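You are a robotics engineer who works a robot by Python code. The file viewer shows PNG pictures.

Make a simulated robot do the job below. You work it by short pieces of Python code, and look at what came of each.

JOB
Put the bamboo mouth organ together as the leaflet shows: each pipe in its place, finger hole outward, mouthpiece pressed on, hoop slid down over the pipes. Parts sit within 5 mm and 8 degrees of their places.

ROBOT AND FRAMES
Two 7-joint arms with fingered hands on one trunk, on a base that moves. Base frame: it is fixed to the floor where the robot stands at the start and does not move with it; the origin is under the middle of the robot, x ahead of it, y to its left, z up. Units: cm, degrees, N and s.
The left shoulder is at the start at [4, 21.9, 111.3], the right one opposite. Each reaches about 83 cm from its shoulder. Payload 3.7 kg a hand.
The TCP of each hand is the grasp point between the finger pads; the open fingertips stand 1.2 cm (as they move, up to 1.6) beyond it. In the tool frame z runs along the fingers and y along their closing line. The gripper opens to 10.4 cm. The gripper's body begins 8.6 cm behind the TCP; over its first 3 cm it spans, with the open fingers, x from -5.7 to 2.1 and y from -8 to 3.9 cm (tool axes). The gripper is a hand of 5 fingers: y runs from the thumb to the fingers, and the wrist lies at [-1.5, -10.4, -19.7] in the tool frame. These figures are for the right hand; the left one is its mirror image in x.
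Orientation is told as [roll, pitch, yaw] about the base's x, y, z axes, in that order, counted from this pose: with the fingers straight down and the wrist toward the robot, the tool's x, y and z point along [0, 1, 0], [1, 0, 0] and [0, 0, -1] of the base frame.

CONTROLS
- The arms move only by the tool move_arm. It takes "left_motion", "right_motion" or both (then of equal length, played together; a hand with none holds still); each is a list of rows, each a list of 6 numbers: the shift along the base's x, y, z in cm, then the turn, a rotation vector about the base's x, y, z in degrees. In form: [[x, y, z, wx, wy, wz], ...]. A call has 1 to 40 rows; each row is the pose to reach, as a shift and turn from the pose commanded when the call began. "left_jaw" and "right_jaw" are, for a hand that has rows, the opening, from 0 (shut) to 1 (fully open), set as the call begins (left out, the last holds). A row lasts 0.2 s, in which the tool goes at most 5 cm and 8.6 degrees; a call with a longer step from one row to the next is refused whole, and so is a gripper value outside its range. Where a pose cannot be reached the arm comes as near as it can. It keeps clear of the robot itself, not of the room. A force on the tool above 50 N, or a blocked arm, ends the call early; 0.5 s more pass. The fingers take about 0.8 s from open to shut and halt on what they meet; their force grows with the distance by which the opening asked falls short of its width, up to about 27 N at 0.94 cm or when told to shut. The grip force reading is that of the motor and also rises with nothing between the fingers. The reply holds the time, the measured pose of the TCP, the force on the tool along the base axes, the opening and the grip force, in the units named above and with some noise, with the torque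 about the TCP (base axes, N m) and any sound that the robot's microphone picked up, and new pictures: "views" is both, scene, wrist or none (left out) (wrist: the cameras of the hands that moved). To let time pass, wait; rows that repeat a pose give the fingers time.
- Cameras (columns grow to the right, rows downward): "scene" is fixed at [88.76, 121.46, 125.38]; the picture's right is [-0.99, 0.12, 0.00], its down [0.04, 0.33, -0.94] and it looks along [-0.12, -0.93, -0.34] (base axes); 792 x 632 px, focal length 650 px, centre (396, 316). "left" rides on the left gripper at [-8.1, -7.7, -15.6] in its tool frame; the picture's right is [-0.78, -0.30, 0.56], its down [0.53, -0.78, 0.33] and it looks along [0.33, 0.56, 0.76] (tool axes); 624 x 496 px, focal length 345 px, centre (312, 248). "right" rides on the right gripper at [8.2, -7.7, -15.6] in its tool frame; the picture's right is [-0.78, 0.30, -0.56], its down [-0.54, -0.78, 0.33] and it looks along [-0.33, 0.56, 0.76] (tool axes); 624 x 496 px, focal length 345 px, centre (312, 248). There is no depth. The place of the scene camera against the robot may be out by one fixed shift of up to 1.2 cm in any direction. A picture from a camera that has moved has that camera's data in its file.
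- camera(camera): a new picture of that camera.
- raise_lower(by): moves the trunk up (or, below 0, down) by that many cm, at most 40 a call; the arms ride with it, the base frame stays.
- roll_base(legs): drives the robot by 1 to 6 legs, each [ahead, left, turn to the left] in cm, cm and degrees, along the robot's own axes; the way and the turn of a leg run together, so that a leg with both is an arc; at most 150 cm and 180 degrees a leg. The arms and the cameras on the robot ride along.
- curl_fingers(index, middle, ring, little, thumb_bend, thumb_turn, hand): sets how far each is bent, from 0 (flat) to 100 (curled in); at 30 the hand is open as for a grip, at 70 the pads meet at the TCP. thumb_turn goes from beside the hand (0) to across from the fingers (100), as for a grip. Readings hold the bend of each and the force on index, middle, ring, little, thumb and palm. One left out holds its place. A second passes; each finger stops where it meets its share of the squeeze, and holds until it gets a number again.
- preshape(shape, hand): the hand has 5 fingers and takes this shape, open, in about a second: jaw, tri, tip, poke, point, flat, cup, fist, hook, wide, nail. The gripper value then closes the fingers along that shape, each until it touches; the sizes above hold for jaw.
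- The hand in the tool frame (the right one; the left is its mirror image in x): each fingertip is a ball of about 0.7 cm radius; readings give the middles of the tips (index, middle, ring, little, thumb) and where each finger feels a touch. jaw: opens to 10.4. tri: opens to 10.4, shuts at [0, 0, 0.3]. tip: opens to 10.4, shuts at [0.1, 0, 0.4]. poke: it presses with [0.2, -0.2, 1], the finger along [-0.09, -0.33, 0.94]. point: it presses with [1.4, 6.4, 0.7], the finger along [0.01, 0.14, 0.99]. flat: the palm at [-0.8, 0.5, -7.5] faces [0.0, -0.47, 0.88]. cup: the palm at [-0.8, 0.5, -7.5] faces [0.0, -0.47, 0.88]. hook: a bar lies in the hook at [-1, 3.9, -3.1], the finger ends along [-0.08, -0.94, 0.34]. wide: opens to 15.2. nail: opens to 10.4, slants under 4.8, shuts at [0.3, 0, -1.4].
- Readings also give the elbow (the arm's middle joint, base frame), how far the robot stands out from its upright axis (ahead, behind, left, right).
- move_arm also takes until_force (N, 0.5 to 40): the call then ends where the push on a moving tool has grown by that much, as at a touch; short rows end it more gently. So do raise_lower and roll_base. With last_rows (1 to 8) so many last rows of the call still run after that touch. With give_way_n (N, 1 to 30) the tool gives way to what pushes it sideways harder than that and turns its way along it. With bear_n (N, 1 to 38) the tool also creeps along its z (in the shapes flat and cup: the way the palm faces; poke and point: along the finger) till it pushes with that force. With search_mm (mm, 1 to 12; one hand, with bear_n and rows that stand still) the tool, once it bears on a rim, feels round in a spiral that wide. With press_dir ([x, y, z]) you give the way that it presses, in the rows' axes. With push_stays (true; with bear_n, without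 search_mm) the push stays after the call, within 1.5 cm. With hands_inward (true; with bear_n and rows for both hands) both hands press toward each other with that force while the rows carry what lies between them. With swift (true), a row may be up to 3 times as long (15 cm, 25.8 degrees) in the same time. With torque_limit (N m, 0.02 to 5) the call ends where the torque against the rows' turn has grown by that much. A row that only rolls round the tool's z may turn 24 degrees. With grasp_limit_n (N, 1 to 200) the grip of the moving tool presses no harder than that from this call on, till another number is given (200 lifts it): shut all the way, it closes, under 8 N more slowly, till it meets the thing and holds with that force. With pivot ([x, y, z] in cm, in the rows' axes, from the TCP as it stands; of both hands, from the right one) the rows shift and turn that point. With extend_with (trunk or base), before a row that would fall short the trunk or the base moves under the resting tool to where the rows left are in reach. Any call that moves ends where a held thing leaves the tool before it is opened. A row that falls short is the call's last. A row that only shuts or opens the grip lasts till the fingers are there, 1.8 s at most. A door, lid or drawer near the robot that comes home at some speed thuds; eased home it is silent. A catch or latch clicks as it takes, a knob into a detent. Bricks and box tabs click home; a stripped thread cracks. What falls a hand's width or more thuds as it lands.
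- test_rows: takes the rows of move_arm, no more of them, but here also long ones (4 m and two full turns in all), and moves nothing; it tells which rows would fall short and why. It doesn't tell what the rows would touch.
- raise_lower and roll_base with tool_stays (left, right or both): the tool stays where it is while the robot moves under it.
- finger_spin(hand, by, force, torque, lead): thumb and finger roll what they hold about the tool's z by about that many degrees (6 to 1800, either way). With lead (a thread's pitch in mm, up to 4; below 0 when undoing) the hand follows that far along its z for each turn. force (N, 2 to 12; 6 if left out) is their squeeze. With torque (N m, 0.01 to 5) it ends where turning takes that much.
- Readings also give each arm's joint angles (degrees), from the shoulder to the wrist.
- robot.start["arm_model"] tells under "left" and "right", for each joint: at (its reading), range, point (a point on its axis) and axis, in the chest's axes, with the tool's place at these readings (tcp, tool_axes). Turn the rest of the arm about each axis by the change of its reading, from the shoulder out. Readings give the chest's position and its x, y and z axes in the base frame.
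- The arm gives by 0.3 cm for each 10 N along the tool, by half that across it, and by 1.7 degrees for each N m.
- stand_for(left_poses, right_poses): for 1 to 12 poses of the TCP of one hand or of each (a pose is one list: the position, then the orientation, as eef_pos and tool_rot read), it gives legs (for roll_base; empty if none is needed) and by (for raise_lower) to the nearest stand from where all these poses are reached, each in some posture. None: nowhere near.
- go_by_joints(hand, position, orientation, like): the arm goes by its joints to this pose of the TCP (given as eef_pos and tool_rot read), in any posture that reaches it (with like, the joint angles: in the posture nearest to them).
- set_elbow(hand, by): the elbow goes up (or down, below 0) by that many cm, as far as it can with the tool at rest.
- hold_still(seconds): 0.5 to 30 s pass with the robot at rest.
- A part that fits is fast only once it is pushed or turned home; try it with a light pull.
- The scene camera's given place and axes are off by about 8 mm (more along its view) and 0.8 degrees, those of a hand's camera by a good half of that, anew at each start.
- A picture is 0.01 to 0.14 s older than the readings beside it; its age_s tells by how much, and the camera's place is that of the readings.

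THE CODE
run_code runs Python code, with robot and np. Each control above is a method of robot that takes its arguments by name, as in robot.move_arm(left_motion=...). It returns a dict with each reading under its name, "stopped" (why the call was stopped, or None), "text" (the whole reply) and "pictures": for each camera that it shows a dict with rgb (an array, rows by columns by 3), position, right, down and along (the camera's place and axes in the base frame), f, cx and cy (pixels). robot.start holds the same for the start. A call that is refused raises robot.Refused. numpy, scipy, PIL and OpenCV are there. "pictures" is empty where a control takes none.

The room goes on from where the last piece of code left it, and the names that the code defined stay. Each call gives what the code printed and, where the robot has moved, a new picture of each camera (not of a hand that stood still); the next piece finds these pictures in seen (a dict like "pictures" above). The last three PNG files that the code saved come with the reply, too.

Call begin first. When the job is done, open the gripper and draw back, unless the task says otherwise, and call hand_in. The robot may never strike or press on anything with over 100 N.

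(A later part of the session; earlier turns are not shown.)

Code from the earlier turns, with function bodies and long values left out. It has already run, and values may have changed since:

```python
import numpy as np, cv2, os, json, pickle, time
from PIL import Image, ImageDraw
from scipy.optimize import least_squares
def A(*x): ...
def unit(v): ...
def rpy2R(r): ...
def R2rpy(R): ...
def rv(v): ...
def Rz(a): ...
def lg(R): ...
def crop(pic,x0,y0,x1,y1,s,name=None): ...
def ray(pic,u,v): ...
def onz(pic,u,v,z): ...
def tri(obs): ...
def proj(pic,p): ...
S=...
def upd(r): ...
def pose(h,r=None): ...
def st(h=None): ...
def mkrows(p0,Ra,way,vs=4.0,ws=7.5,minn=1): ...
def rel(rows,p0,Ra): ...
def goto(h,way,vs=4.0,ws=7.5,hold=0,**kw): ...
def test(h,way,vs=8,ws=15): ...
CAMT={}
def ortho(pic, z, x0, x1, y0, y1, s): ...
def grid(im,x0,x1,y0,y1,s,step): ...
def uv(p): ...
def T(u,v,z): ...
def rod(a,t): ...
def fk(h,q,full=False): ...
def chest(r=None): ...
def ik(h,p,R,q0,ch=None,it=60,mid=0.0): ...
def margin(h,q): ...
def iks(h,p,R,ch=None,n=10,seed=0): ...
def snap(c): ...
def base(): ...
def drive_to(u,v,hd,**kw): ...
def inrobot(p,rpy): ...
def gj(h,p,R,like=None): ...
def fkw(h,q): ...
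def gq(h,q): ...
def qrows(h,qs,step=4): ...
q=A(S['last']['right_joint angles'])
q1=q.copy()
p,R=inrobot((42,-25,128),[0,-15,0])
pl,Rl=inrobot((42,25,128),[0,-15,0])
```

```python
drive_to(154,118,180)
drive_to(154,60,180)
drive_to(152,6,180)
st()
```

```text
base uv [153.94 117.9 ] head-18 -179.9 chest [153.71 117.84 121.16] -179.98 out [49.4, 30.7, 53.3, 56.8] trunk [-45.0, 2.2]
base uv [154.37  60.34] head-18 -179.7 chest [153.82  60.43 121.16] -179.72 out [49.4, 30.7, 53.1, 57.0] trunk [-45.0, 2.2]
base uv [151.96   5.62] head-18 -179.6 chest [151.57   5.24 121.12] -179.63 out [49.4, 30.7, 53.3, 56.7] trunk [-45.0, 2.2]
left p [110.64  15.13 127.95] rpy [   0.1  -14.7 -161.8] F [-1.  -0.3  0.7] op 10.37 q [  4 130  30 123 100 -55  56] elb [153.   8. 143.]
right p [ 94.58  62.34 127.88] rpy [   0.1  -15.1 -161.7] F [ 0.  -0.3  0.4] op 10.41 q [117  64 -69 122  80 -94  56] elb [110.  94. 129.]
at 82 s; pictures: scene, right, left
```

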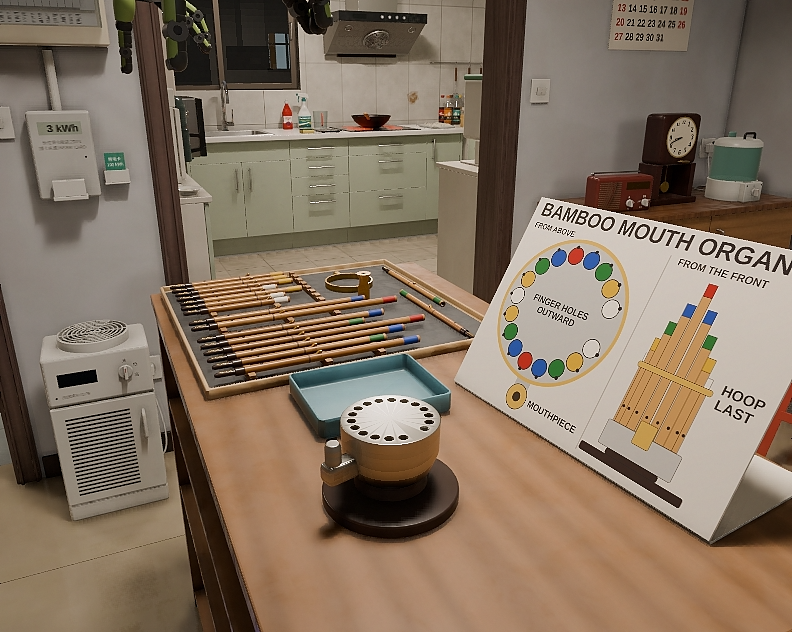

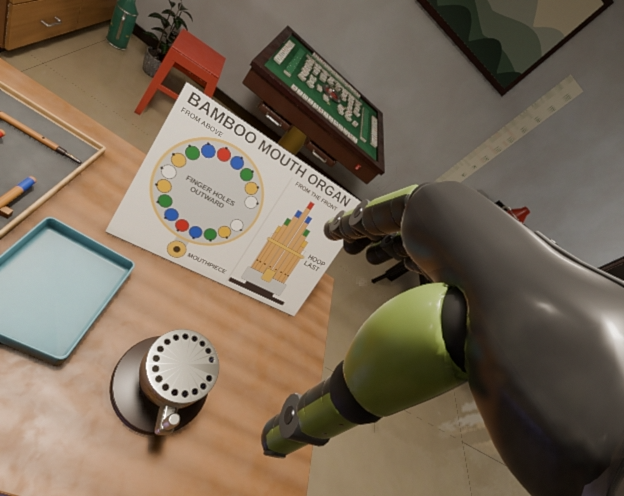

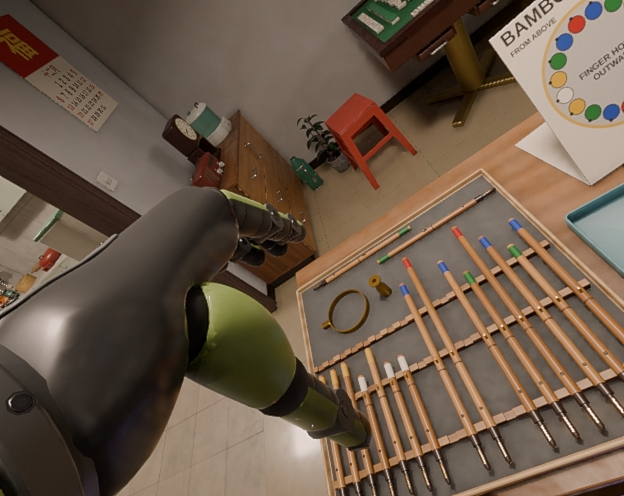

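```python
def RR(r,p,y): return Rz(198)@rpy2R([r,p,y])
def rrpy(R): return R2rpy(Rz(-198)@R)
def st(h=None):
    r=S['last']
    for k in ([h] if h else ['left','right']):
        p,R=pose(k); print(k,'uv',uv(p),'rpy',np.round(rrpy(R),1),'F',A(r[k+'_contact_force']),'op',r[k+'_opening'],'q',np.round(r[k+'_joint angles']).astype(int),'elb',np.round(uv(r[k+'_elbow'])))
a=snap('right'); s0=snap('scene')
C0,e=tri([(a,182,366),(s0,390.5,419)]); print(uv(C0),e)
goto('right',(T(99,36,108),RR(0,0,0))); b=snap('right'); st('right')
crop(b,0,100,400,496,3,'a.png')
```

```text
[97.71 32.98 91.98] [0.89, 0.89]
right uv [ 98.89  35.85 108.11] rpy [0.  0.2 0.1] F [ 0.3 -0.5  0.1] op 10.41 q [ 94  65 -82 106  70 -73  43] elb [132.  55. 122.]
at 84 s; pictures: scene, right, a.png
```

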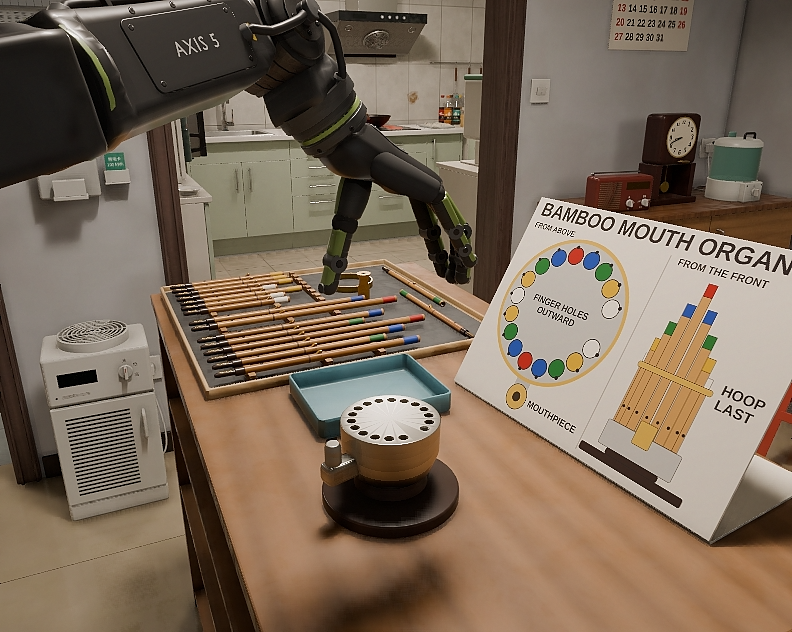

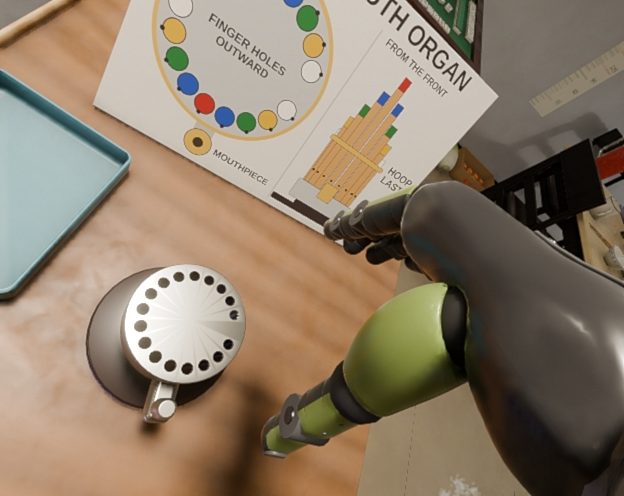

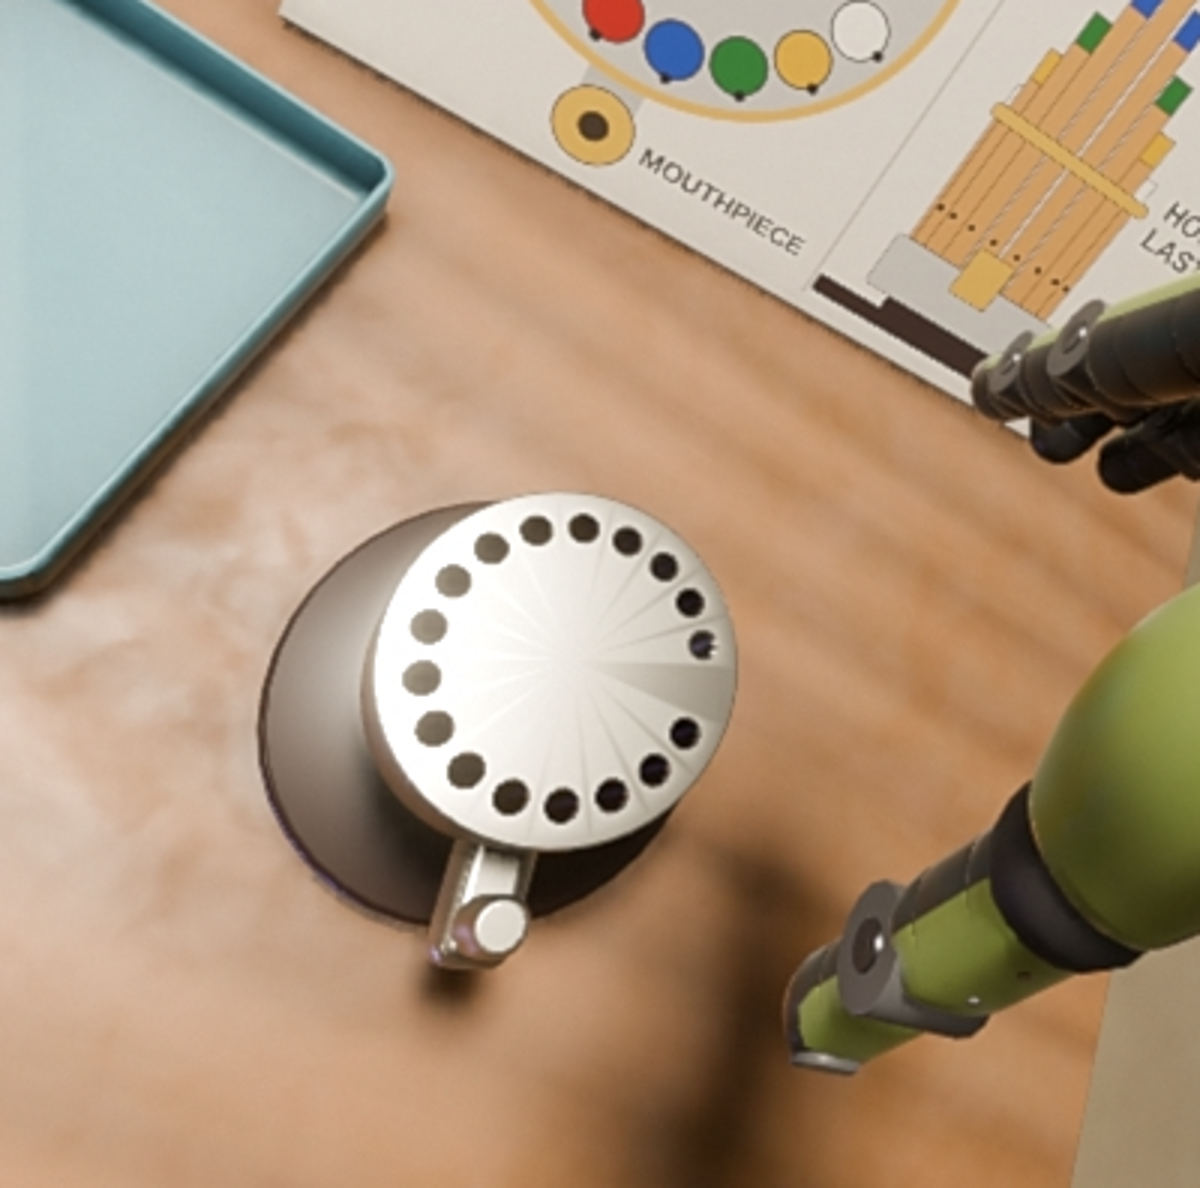

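```python
CAL=[b,a]
def campose(h,p,R):
    t,Rc=CAMT[h]; M=R@Rc
    return dict(position=p+R@t,right=M[:,0],down=M[:,1],along=M[:,2],f=345.3,cx=312.,cy=248.)
def viewpose(h,target,R,dist,px):
    t,Rc=CAMT[h]; d=unit(Rc@A((px[0]-312)/345.3,(px[1]-248)/345.3,1)); return A(target)-R@(t+d*dist),R
views=[((0,0,30),28,(200,250)),((0,0,60),30,(150,150)),((0,0,90),32,(250,300)),((0,-20,60),28,(120,380)),((0,-30,20),30,(250,120)),((0,-15,-25),30,(180,260)),((20,0,0),28,(120,200)),((-15,-10,20),26,(220,330)),((0,0,10),40,(100,350))]
for r_,d,px in views:
    p,R=viewpose('right',C0,RR(*r_),d,px)
    if p[2]<101: print('low',uv(p)); p[2]=101
    t=test('right',(p,R))
    if not t.startswith('every'): print(r_,t[:150]); continue
    goto('right',(p,R)); CAL.append(snap('right')); st('right')
W=Image.new('RGB',(416*3,331*3))
for i,pc in enumerate(CAL[2:]): W.paste(Image.fromarray(pc['rgb']).resize((416,331)),(416*(i%3),331*(i//3)))
W.save('a.png')
```

```text
right uv [ 99.05  40.44 101.3 ] rpy [-0.1 -0.3 30. ] F [0.1 0.4 0.9] op 10.41 q [ 83  71 -81  94  93 -55  -8] elb [135.  57. 120.]
low [ 91.27  47.44 100.74]
right uv [ 91.32  47.36 101.22] rpy [ 0.3  0.3 59.9] F [0.2 0.9 0.2] op 10.41 q [ 86  42 -76  26 114 -84 -77] elb [123.  47. 120.]
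right uv [ 98.19  37.59 104.52] rpy [-0.1 -0.2 90.2] F [ 0.2 -0.2  0.9] op 10.41 q [ 88  51 -79  60 121 -91 -79] elb [126.  51. 120.]
right uv [ 92.55  35.19 105.21] rpy [  0.2 -19.8  60. ] F [-0.3  0.8 -0.6] op 10.41 q [ 78  57 -71  67 128 -62 -62] elb [129.  52. 118.]
low [108.97  45.72  88.92]
right uv [109.08  45.5  101.17] rpy [  0.  -30.5  19.9] F [-0.8  0.4  0.1] op 10.41 q [ 71 105 -92 118 149  -5 -67] elb [154.  58. 123.]
right uv [106.79  35.89 102.28] rpy [ -0.2 -14.8 -25.2] F [-0.2  0.3  0.7] op 10.41 q [ 111   68 -119  136   36  -84  100] elb [135.  56. 125.]
low [102.38  47.6   96.48]
right uv [102.19  47.85 101.16] rpy [20.1  0.3  0.2] F [ 1.1 -0.6  0.3] op 10.41 q [ 110   83 -116   92  107  -45    9] elb [142.  59. 122.]
low [ 99.01  32.95 100.62]
right uv [ 99.16  32.88 100.84] rpy [-14.9 -10.3  20. ] F [-0.6 -0.5 -0.6] op 10.41 q [ 108   65 -118  118   44  -49   51] elb [133.  55. 125.]
right uv [ 93.93  39.9  116.36] rpy [-0.1  0.1  9.9] F [0.1 0.  0.1] op 10.41 q [ 123   57 -112   82   98  -63   15] elb [131.  53. 131.]
at 103 s; pictures: scene, right, a.png
```

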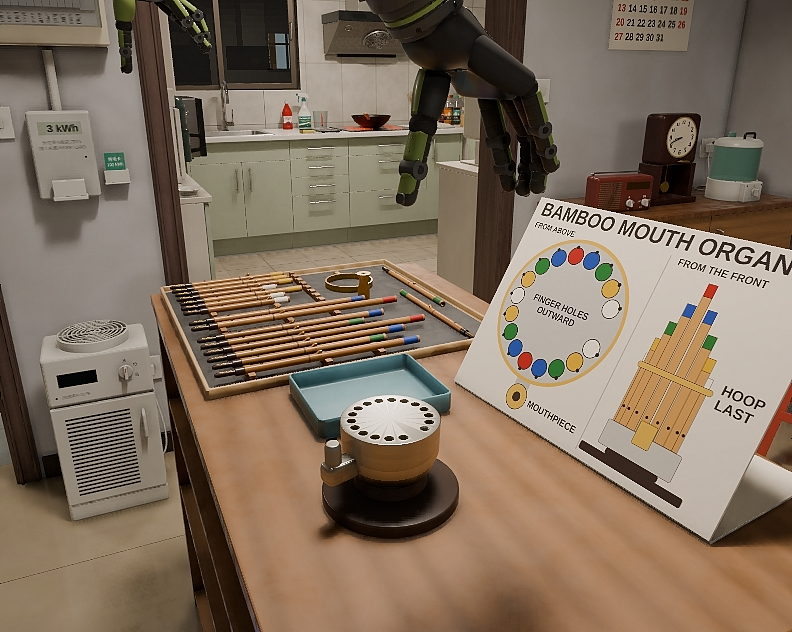

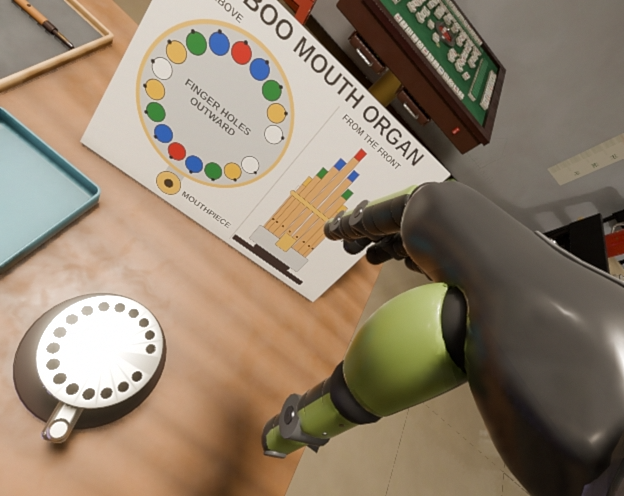

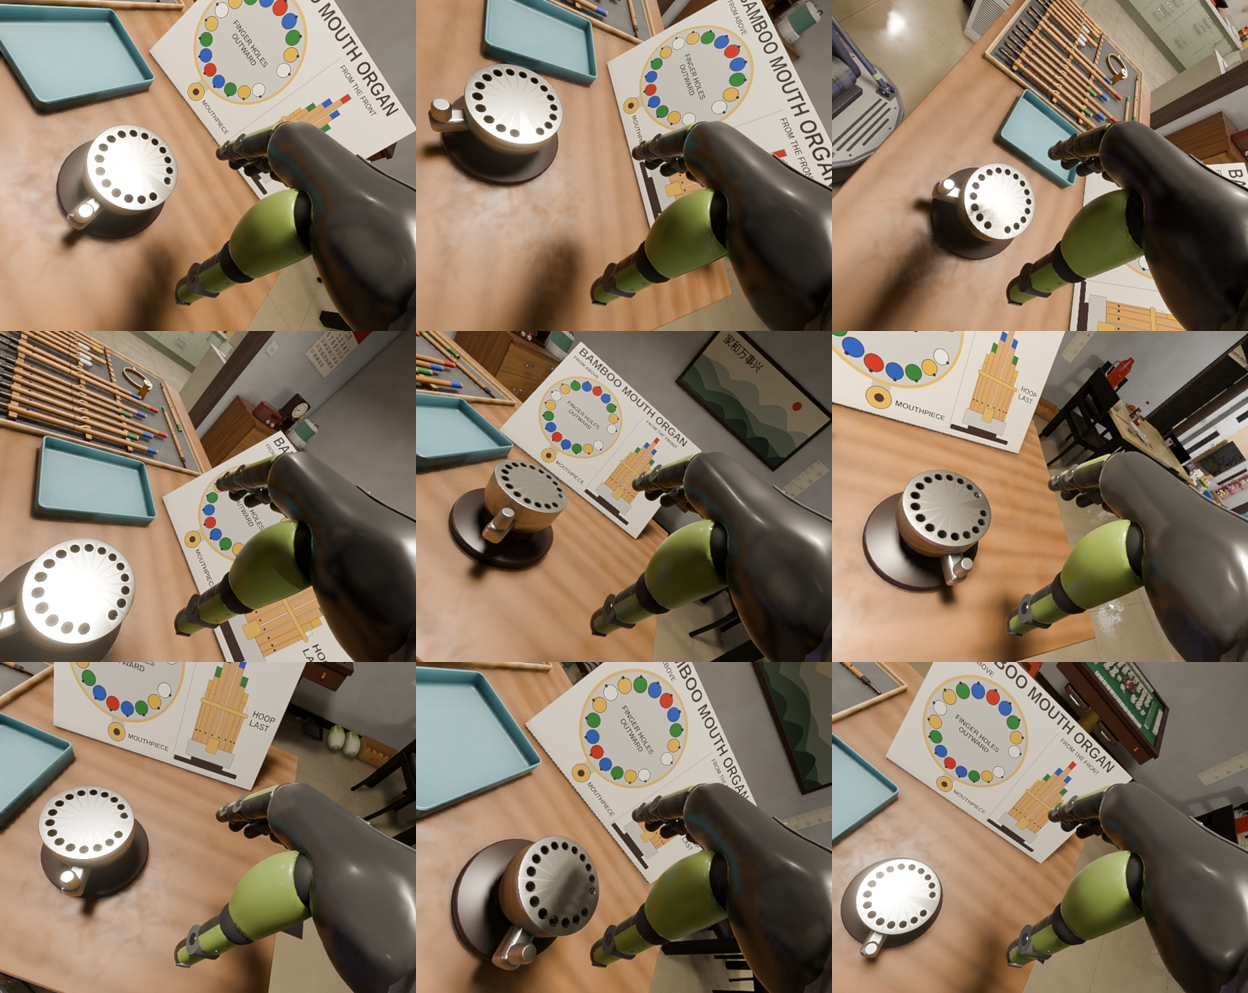

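```python
goto('right',(T(108,58,122),RR(0,-10,10)))
def SL(psi,tilt=0):
    # left hand side grip, index up; psi azimuth of tool z relative to robot heading; tilt = z pitched down
    return Rz(198+psi)@rv([0,tilt,0])@np.array([[0,0,1],[0,1,0],[-1,0,0.]])
views=[(RR(0,-10,-30),32,(420,250)),(RR(0,-10,-60),30,(480,160)),(RR(0,0,-85),32,(400,300)),(RR(0,-25,-60),28,(500,350)),(RR(0,-35,-30),32,(420,150)),(SL(-75,45),30,(430,250)),(SL(-75,25),30,(430,250)),(SL(-90,15),30,(380,200)),(SL(-60,15),28,(480,300)),(SL(-45,20),30,(450,200))]
n0=len(CAL)
for R,d,px in views:
    p,R=viewpose('left',C0,R,d,px)
    if p[2]<101: p[2]=101
    t=test('left',(p,R))
    if not t.startswith('every'): print(uv(p),t[:150]); continue
    goto('left',(p,R)); CAL.append(snap('left')); st('left')
W=Image.new('RGB',(416*3,331*4))
for i,pc in enumerate(CAL[n0:]): W.paste(Image.fromarray(pc['rgb']).resize((416,331)),(416*(i%3),331*(i//3)))
W.save('a.png')
```

```text
[102.53  24.34 103.85] left hand would fall short: row 4, 5, 6, 7 (row 4: joint 1, 2 at its end (1 is at the shoulder); short by 4.3 cm and 2.0 degrees; another posture of t
[ 91.64  18.11 101.  ] left hand would fall short: row 5, 6, 7 (row 5: joint 1, 2 at its end (1 is at the shoulder); short by 5.3 cm and 6.0 degrees; another posture of the 
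[ 96.71  29.44 105.77] left hand would fall short: row 4, 5, 6, 7 (row 4: joint 1, 2 at its end (1 is at the shoulder); short by 4.8 cm and 7.0 degrees; no clear posture rea
[ 93.12  28.32 104.66] left hand would fall short: row 4, 5, 6, 7 (row 4: joint 1, 2 at its end (1 is at the shoulder); short by 2.0 cm and 2.0 degrees; another posture of t
[106.3   16.77 101.  ] left hand would fall short: row 4, 5, 6 (row 4: joint 1, 2 at its end (1 is at the shoulder); short by 1.6 cm and 1.0 degrees; another posture of the 
[105.81  22.32 101.  ] left hand would fall short: row 5, 6, 7 (row 5: joint 1, 2 at its end (1 is at the shoulder); short by 7.1 cm and 6.0 degrees; another posture of the 
[105.98  21.71 101.  ] left hand would fall short: row 5, 6, 7 (row 5: joint 1, 2 at its end (1 is at the shoulder); short by 3.3 cm and 4.0 degrees; another posture of the 
[107.66  23.43 101.  ] left hand would fall short: row 5, 6, 7 (row 5: joint 1, 2 at its end (1 is at the shoulder); short by 1.1 cm and 2.0 degrees; another posture of the 
[103.89  21.56 101.  ] left hand would fall short: row 5, 6, 7 (row 5: joint 1, 2 at its end (1 is at the shoulder); short by 5.7 cm and 9.0 degrees; another posture of the 
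[112.12  28.98 101.  ] left hand would fall short: row 4, 5, 6, 7 (row 4: joint 1, 2 at its end (1 is at the shoulder); short by 7.5 cm and 11.0 degrees; the last pose is in
at 105 s; pictures: scene, right, a.png
```

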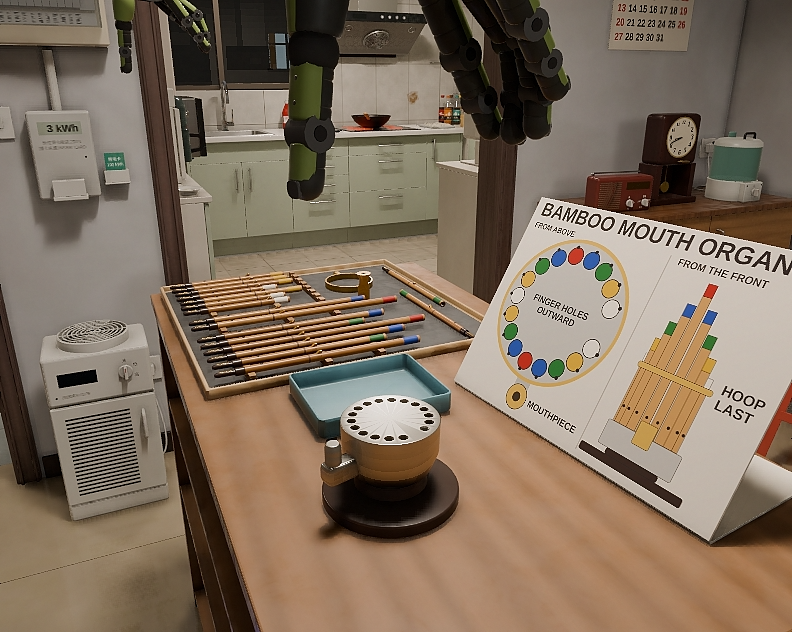

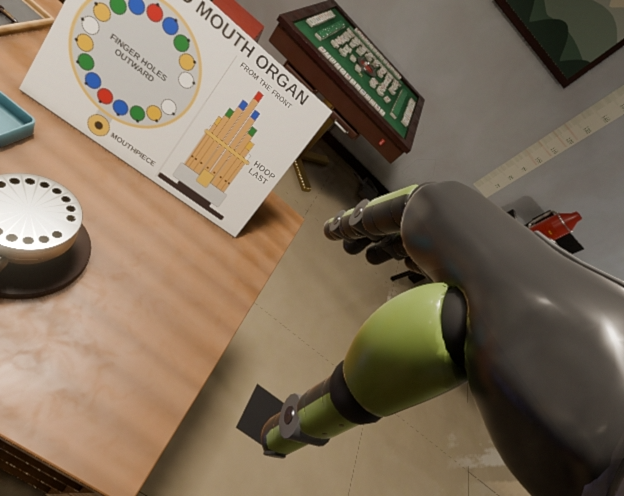

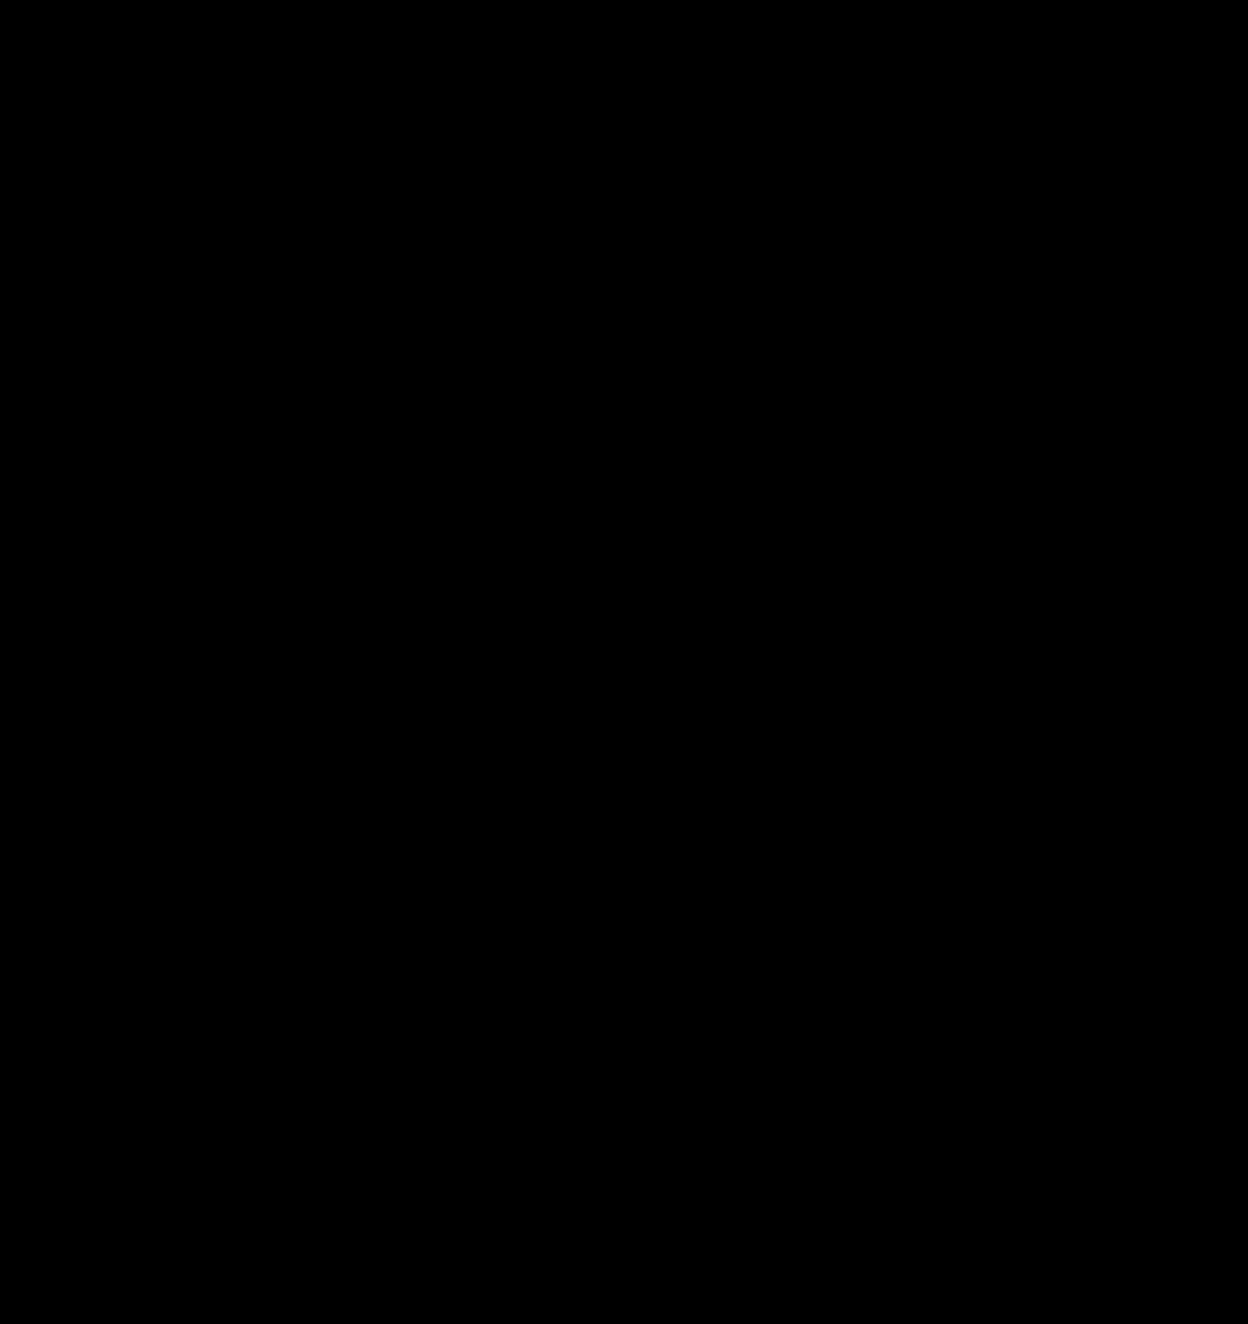

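```python
r=upd(robot.set_elbow(hand='left',by=-25)); st('left'); print(r['text'][-300:])
for R,d,px in views:
    p,R=viewpose('left',C0,R,d,px)
    if p[2]<101: p[2]=101
    print(uv(p),test('left',(p,R))[:120])
```

```text
left uv [109.87 -19.71 127.93] rpy [  0.1 -14.8   0.2] F [0.5 0.3 0.7] op 10.37 q [-62 116 111 123  81 -95  56] elb [135. -45. 129.]
0.0]
right_elbow: [119.93, 100.86, 123.06]
trunk travel left (down, up): [-45.0, 2.2]
robot x, y, heading: [142.79, 52.29, -161.6]
stands out: [51.1, 30.7, 56.6, 60.9]
chest position: [142.52, 51.86, 121.13]
chest axes: [[-0.9491, -0.3151, -0.0015], [0.3151, -0.9491, 0.0008], [-0.0017, 0.0003, 1.0]]
[102.53  24.34 103.85] left hand would fall short: row 4, 5, 6, 7 (row 4: joint 1, 2 at its end (1 is at the shoulder); short by 4.3 cm and 2.0
[ 91.64  18.11 101.  ] left hand would fall short: row 5, 6, 7 (row 5: joint 1, 2 at its end (1 is at the shoulder); short by 5.2 cm and 6.0 de
[ 96.71  29.44 105.77] left hand would fall short: row 4, 5, 6, 7 (row 4: joint 1, 2 at its end (1 is at the shoulder); short by 4.8 cm and 7.0
[ 93.12  28.32 104.66] left hand would fall short: row 4, 5, 6, 7 (row 4: joint 1, 2 at its end (1 is at the shoulder); short by 2.0 cm and 2.0
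[106.3   16.77 101.  ] left hand would fall short: row 4, 5, 6 (row 4: joint 1, 2 at its end (1 is at the shoulder); short by 1.6 cm and 1.0 de
[105.81  22.32 101.  ] left hand would fall short: row 5, 6, 7 (row 5: joint 1, 2 at its end (1 is at the shoulder); short by 7.1 cm and 6.0 de
[105.98  21.71 101.  ] left hand would fall short: row 5, 6, 7 (row 5: joint 1, 2 at its end (1 is at the shoulder); short by 3.3 cm and 4.0 de
[107.66  23.43 101.  ] left hand would fall short: row 5, 6, 7 (row 5: joint 1, 2 at its end (1 is at the shoulder); short by 1.1 cm and 2.0 de
[103.89  21.56 101.  ] left hand would fall short: row 5, 6, 7 (row 5: joint 1, 2 at its end (1 is at the shoulder); short by 5.6 cm and 9.0 de
[112.12  28.98 101.  ] left hand would fall short: row 4, 5, 6, 7 (row 4: joint 1, 2 at its end (1 is at the shoulder); short by 7.4 cm and 11.
at 107 s; pictures: scene
```

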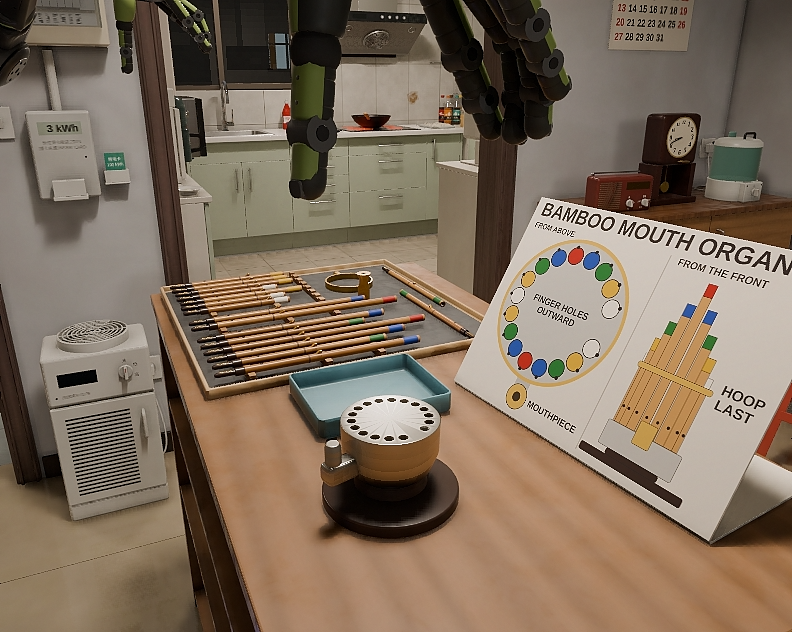

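```python
ok=False
for (pp,rr,like) in [(T(105,-20,118),RR(0,-20,-10),[80,55,-50,110,85,-80,50]),(T(110,-35,118),RR(0,-30,0),[70,60,-50,110,85,-70,50]),(T(115,-45,112),RR(0,-30,0),[40,60,-20,110,85,-60,50])]:
    try:
        gj('left',pp,rr,like); st('left')
        if S['last']['left_joint angles'][1]<88: ok=True;break
    except robot.Refused as e: print(e)
print(ok)
```

```text
left uv [104.98 -20.07 117.94] rpy [ -0.  -20.1 -10. ] F [ 0.4 -0.1  0. ] op 10.37 q [ 80  72 -52 129  65 -73  46] elb [136. -46. 121.]
True
at 113 s; pictures: scene, left
```

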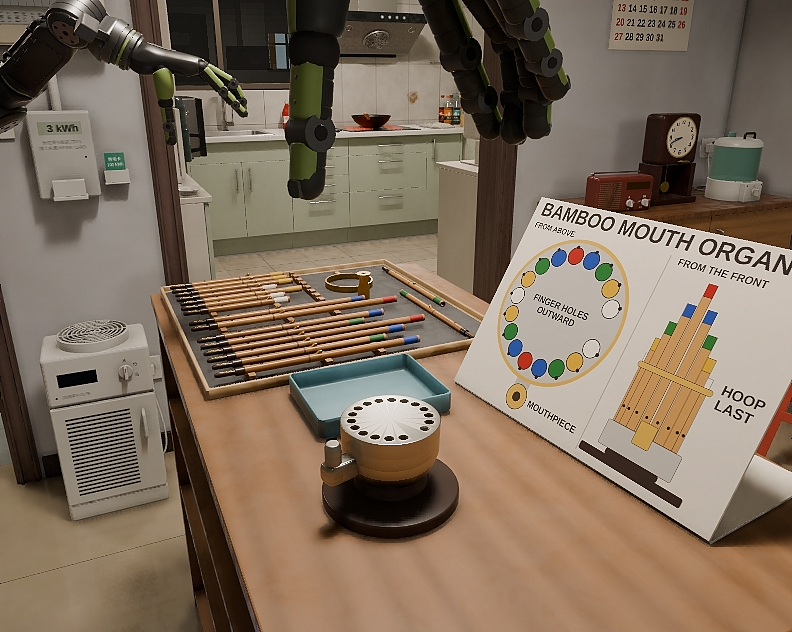

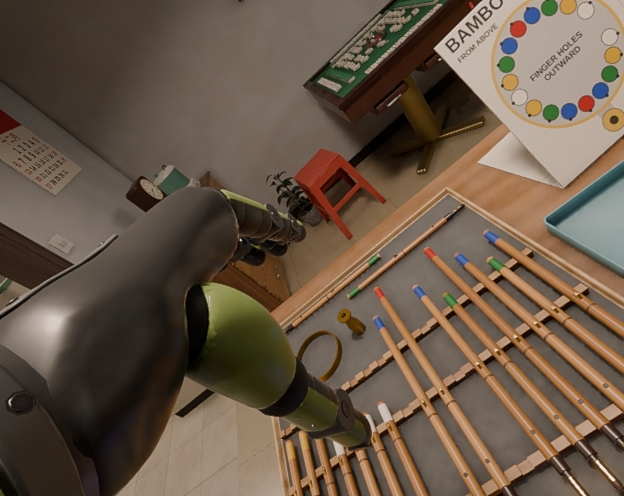

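```python
n0=len(CAL)
for R,d,px in views:
    p,R=viewpose('left',C0,R,d,px)
    if p[2]<101: p[2]=101
    t=test('left',(p,R))
    if not t.startswith('every'): print(uv(p),t[:150]); continue
    goto('left',(p,R)); CAL.append(snap('left')); st('left')
W=Image.new('RGB',(416*3,331*((len(CAL)-n0+2)//3)))
for i,pc in enumerate(CAL[n0:]): W.paste(Image.fromarray(pc['rgb']).resize((416,331)),(416*(i%3),331*(i//3)))
W.save('a.png')
```

```text
left uv [102.56  24.52 103.84] rpy [  0.2  -9.7 -29.9] F [ 0.3 -0.4  0.5] op 10.37 q [ 83  -4 -82  87  42 -74  62] elb [116. -13. 118.]
left uv [ 91.48  18.07 101.05] rpy [ -0.4 -10.1 -60.1] F [-0.2 -0.4  0.2] op 10.37 q [ 81   4 -78  59  84 -48 -10] elb [116. -17. 117.]
[ 96.71  29.44 105.77] left hand would fall short: row 2 (row 2: joint 2 at its end (1 is at the shoulder); short by 2.2 cm and 5.0 degrees; no clear posture reaches the las
left uv [ 93.14  28.06 104.77] rpy [  0.1 -24.9 -59.9] F [ 0.4 -0.6 -0.7] op 10.37 q [ 82  -3 -82  60  74 -32   4] elb [117. -13. 117.]
left uv [106.3   16.74 101.15] rpy [  0.1 -35.5 -30.1] F [-0.5  0.3 -0.4] op 10.37 q [ 55  15 -78 118  -5 -73  66] elb [122. -23. 104.]
left uv [105.9   22.31 100.76] rpy [-44.9   0.5  14.6] F [-0.4  0.5 -0.3] op 10.37 q [ 43  -2 -60 107   4 -84 100] elb [126. -14.  99.]
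left uv [105.95  21.84 101.  ] rpy [-65.2  -0.2  15.2] F [ 0.7 -0.4  0.7] op 10.37 q [ 31   5 -58 111  -6 -61 110] elb [130. -18.  95.]
left uv [107.74  23.57 100.93] rpy [-74.8   0.1   0. ] F [0.3 0.1 0.1] op 10.37 q [ 34  12 -60 107  10 -37 107] elb [130. -22.  96.]
left uv [103.89  21.45 101.06] rpy [-75.1  -0.2  30.3] F [ 0.4 -0.1 -0.1] op 10.37 q [ 20  -3 -55 106 -32 -56 124] elb [136. -13.  92.]
left uv [112.26  29.25 101.  ] rpy [-70.    0.2  44.9] F [-0.6 -0.2 -1. ] op 10.38 q [  50  -18  -94   94  -24 -105  161] elb [125.  -5. 102.]
at 129 s; pictures: scene, left, a.png
```

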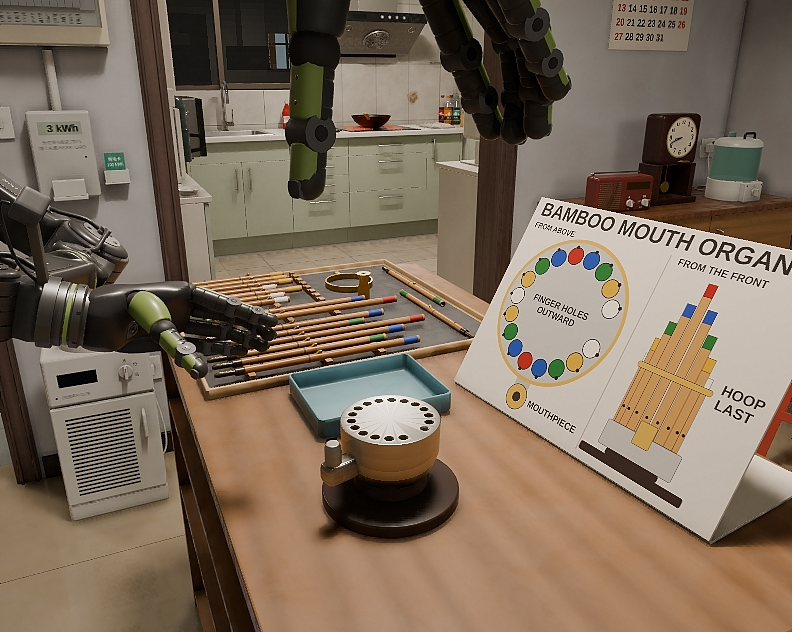

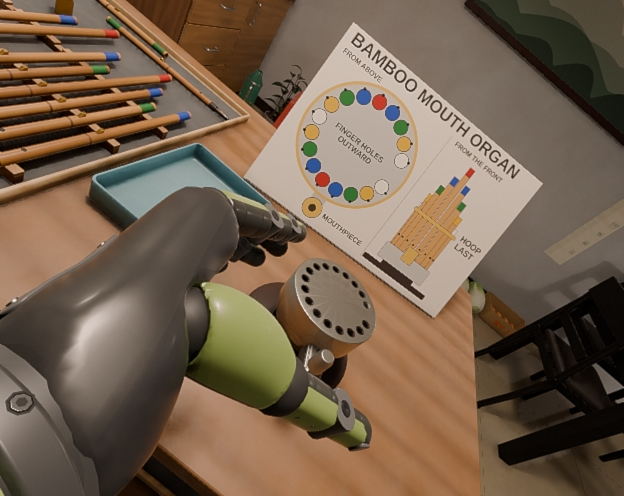

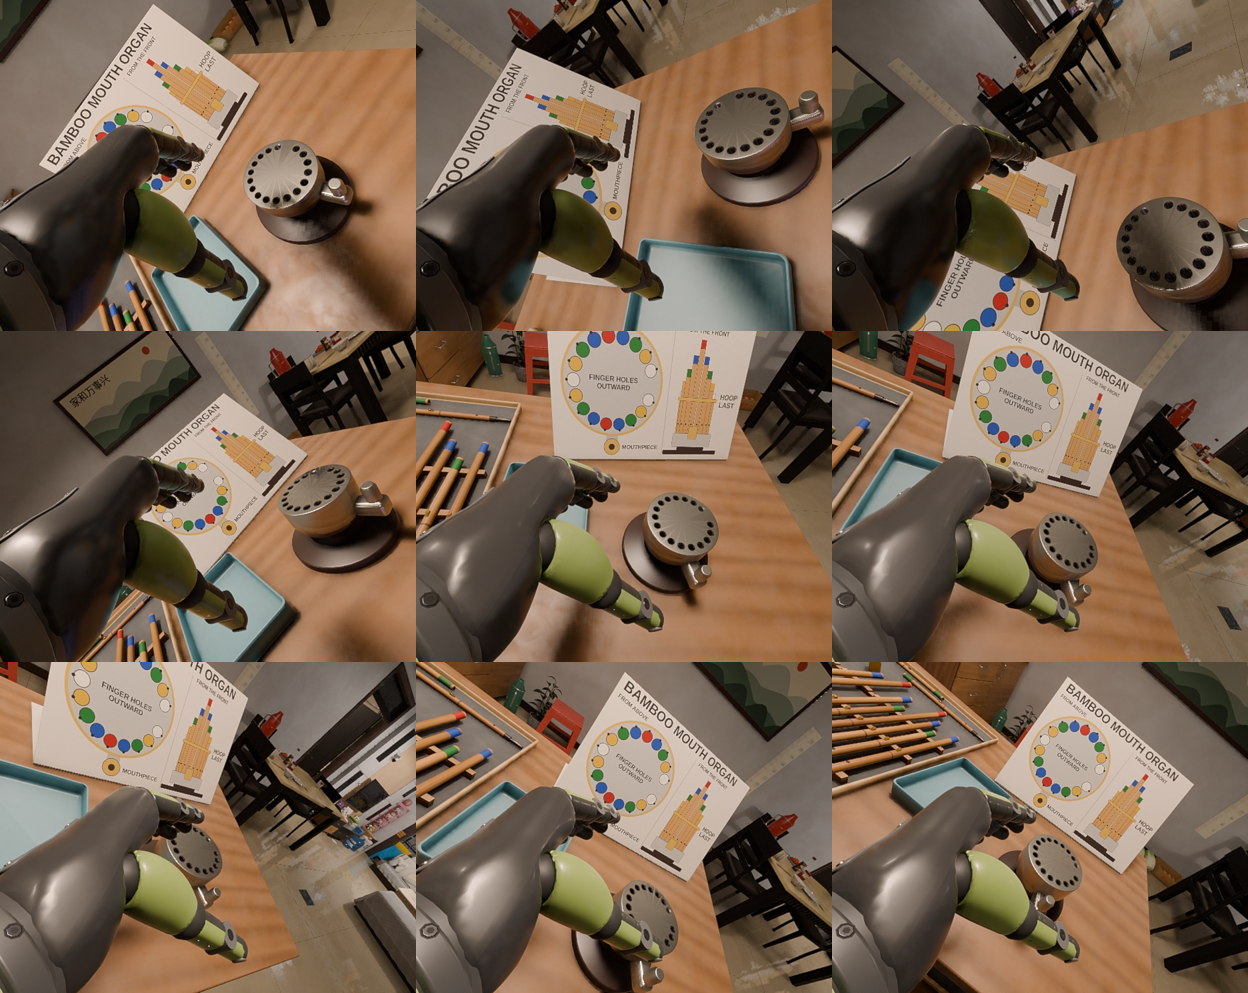

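```python
goto('left',(T(108,0,112),RR(-30,-10,0)))
hp=A([(684,733),(654,769),(611,795),(561,805),(510,796),(466,770),(433,729),(421,678),(428,626),(453,580),(491,548),(536,529),(583,528),(627,541),(663,566),(689,603),(702,645)])/3+[0,100]
H0=np.array([onz(CAL[0],u,v,92) for u,v in hp])
cc=least_squares(lambda x:np.linalg.norm(H0[:,:2]-x[:2],axis=1)-x[2],[*C0[:2],4]).x; print(cc)
an=np.degrees(np.unwrap(np.arctan2(H0[:,1]-cc[1],H0[:,0]-cc[0]))); print(an,np.diff(an))
def rect(pic,O,e1,e2,half,s):
    g=np.arange(-half*s,half*s+1)/s; X,Y=np.meshgrid(g,g); Pp=O+X[...,None]*e1+Y[...,None]*e2
    q=proj(pic,Pp).astype(np.float32)
    return cv2.remap(pic['rgb'],q[...,0]-0.5,q[...,1]-0.5,cv2.INTER_CUBIC)
def subpix(M):
    y,x=np.unravel_index(np.argmax(M),M.shape); dx=dy=0
    if 0<x<M.shape[1]-1: dx=0.5*(M[y,x-1]-M[y,x+1])/(M[y,x-1]-2*M[y,x]+M[y,x+1]-1e-12)
    if 0<y<M.shape[0]-1: dy=0.5*(M[y-1,x]-M[y+1,x])/(M[y-1,x]-2*M[y,x]+M[y+1,x]-1e-12)
    return x+dx,y+dy,M[y,x]
def disc(r,half,s,cs=[(0,0)]):
    g=np.arange(-int(half*s),int(half*s)+1)/s; X,Y=np.meshgrid(g,g); t=np.zeros_like(X)
    for c in cs: t=np.maximum(t,np.clip((r-np.hypot(X-c[0],Y-c[1]))*s/2+0.5,0,1))
    return t.astype(np.float32)
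ex,ey=A(1,0,0),A(0,1,0)
def findholes(pic,H,glob=2.0,thr=0.7):
    O=H.mean(0); s=20
    im=np.log(cv2.cvtColor(rect(pic,O,ex,ey,5+glob,s),cv2.COLOR_RGB2GRAY).astype(np.float32)+30)
    bh=cv2.morphologyEx(im,cv2.MORPH_BLACKHAT,cv2.getStructuringElement(cv2.MORPH_ELLIPSE,(27,27)))
    x,y,sc_=subpix(cv2.matchTemplate(bh,disc(0.47,5,s,(H-O)[:,:2]),cv2.TM_CCOEFF_NORMED)); sh=A(x/s-glob,y/s-glob,0)
    out={}
    for i,h in enumerate(H):
        im=cv2.cvtColor(rect(pic,h+sh,ex,ey,1.0,40),cv2.COLOR_RGB2GRAY).astype(np.float32)
        x,y,c=subpix(cv2.matchTemplate(-im,disc(0.47,0.7,40),cv2.TM_CCOEFF_NORMED)); d=A(x-12,y-12,0)/40
        q=proj(pic,h+sh+d)
        if c>thr and np.abs(d).max()<0.28 and 8<q[0]<pic['rgb'].shape[1]-8 and 8<q[1]<pic['rgb'].shape[0]-8: out[i]=q
    return out,sh,sc_
SC=[snap('scene')]
for pc in CAL+SC:
    o,sh,s_=findholes(pc,H0); pc['holes']=o; print(pc['cam'],len(o),sh,round(float(s_),2))
lv=CAL[-5]
crop(lv,190,0,530,210,4,'a.png')
```

```text
[83.17 61.62  4.09]
[ 102.41   82.91   62.62   42.54   22.42    2.71  -17.4   -37.4   -57.62  -78.03  -97.78 -117.79 -137.63 -157.74 -177.4  -197.95 -217.84] [-19.51 -20.29 -20.07 -20.12 -19.71 -20.11 -20.   -20.22 -20.41 -19.75 -20.01 -19.84 -20.11 -19.66 -20.54 -19.89]
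right 17 [-0.    0.03  0.  ] 0.88
right 17 [0.03 0.18 0.  ] 0.89
right 17 [-0.28  0.1   0.  ] 0.88
right 17 [-0.39  0.12  0.  ] 0.89
right 17 [-0.55 -0.25  0.  ] 0.93
right 17 [-0.5   0.23  0.  ] 0.86
right 17 [0.32 0.44 0.  ] 0.87
right 17 [ 0.37 -0.14  0.  ] 0.89
right 17 [-0.11  0.24  0.  ] 0.91
right 16 [-0.16  0.03  0.  ] 0.88
right 17 [-0.12  0.16  0.  ] 0.8
left 17 [ 0.26 -0.52  0.  ] 0.78
left 16 [-0.16 -1.07  0.  ] 0.71
left 16 [-0.3 -0.6  0. ] 0.72
left 15 [ 0.99 -0.95  0.  ] 0.65
left 17 [ 0.24 -0.51  0.  ] 0.76
left 16 [ 0.57 -0.57  0.  ] 0.75
left 11 [ 0.61 -0.7   0.  ] 0.55
left 11 [ 0.5  -0.33  0.  ] 0.62
left 16 [0.67 0.14 0.  ] 0.76
scene 17 [-1.31 -1.05  0.  ] 0.85
at 132 s; pictures: scene, left, a.png
```

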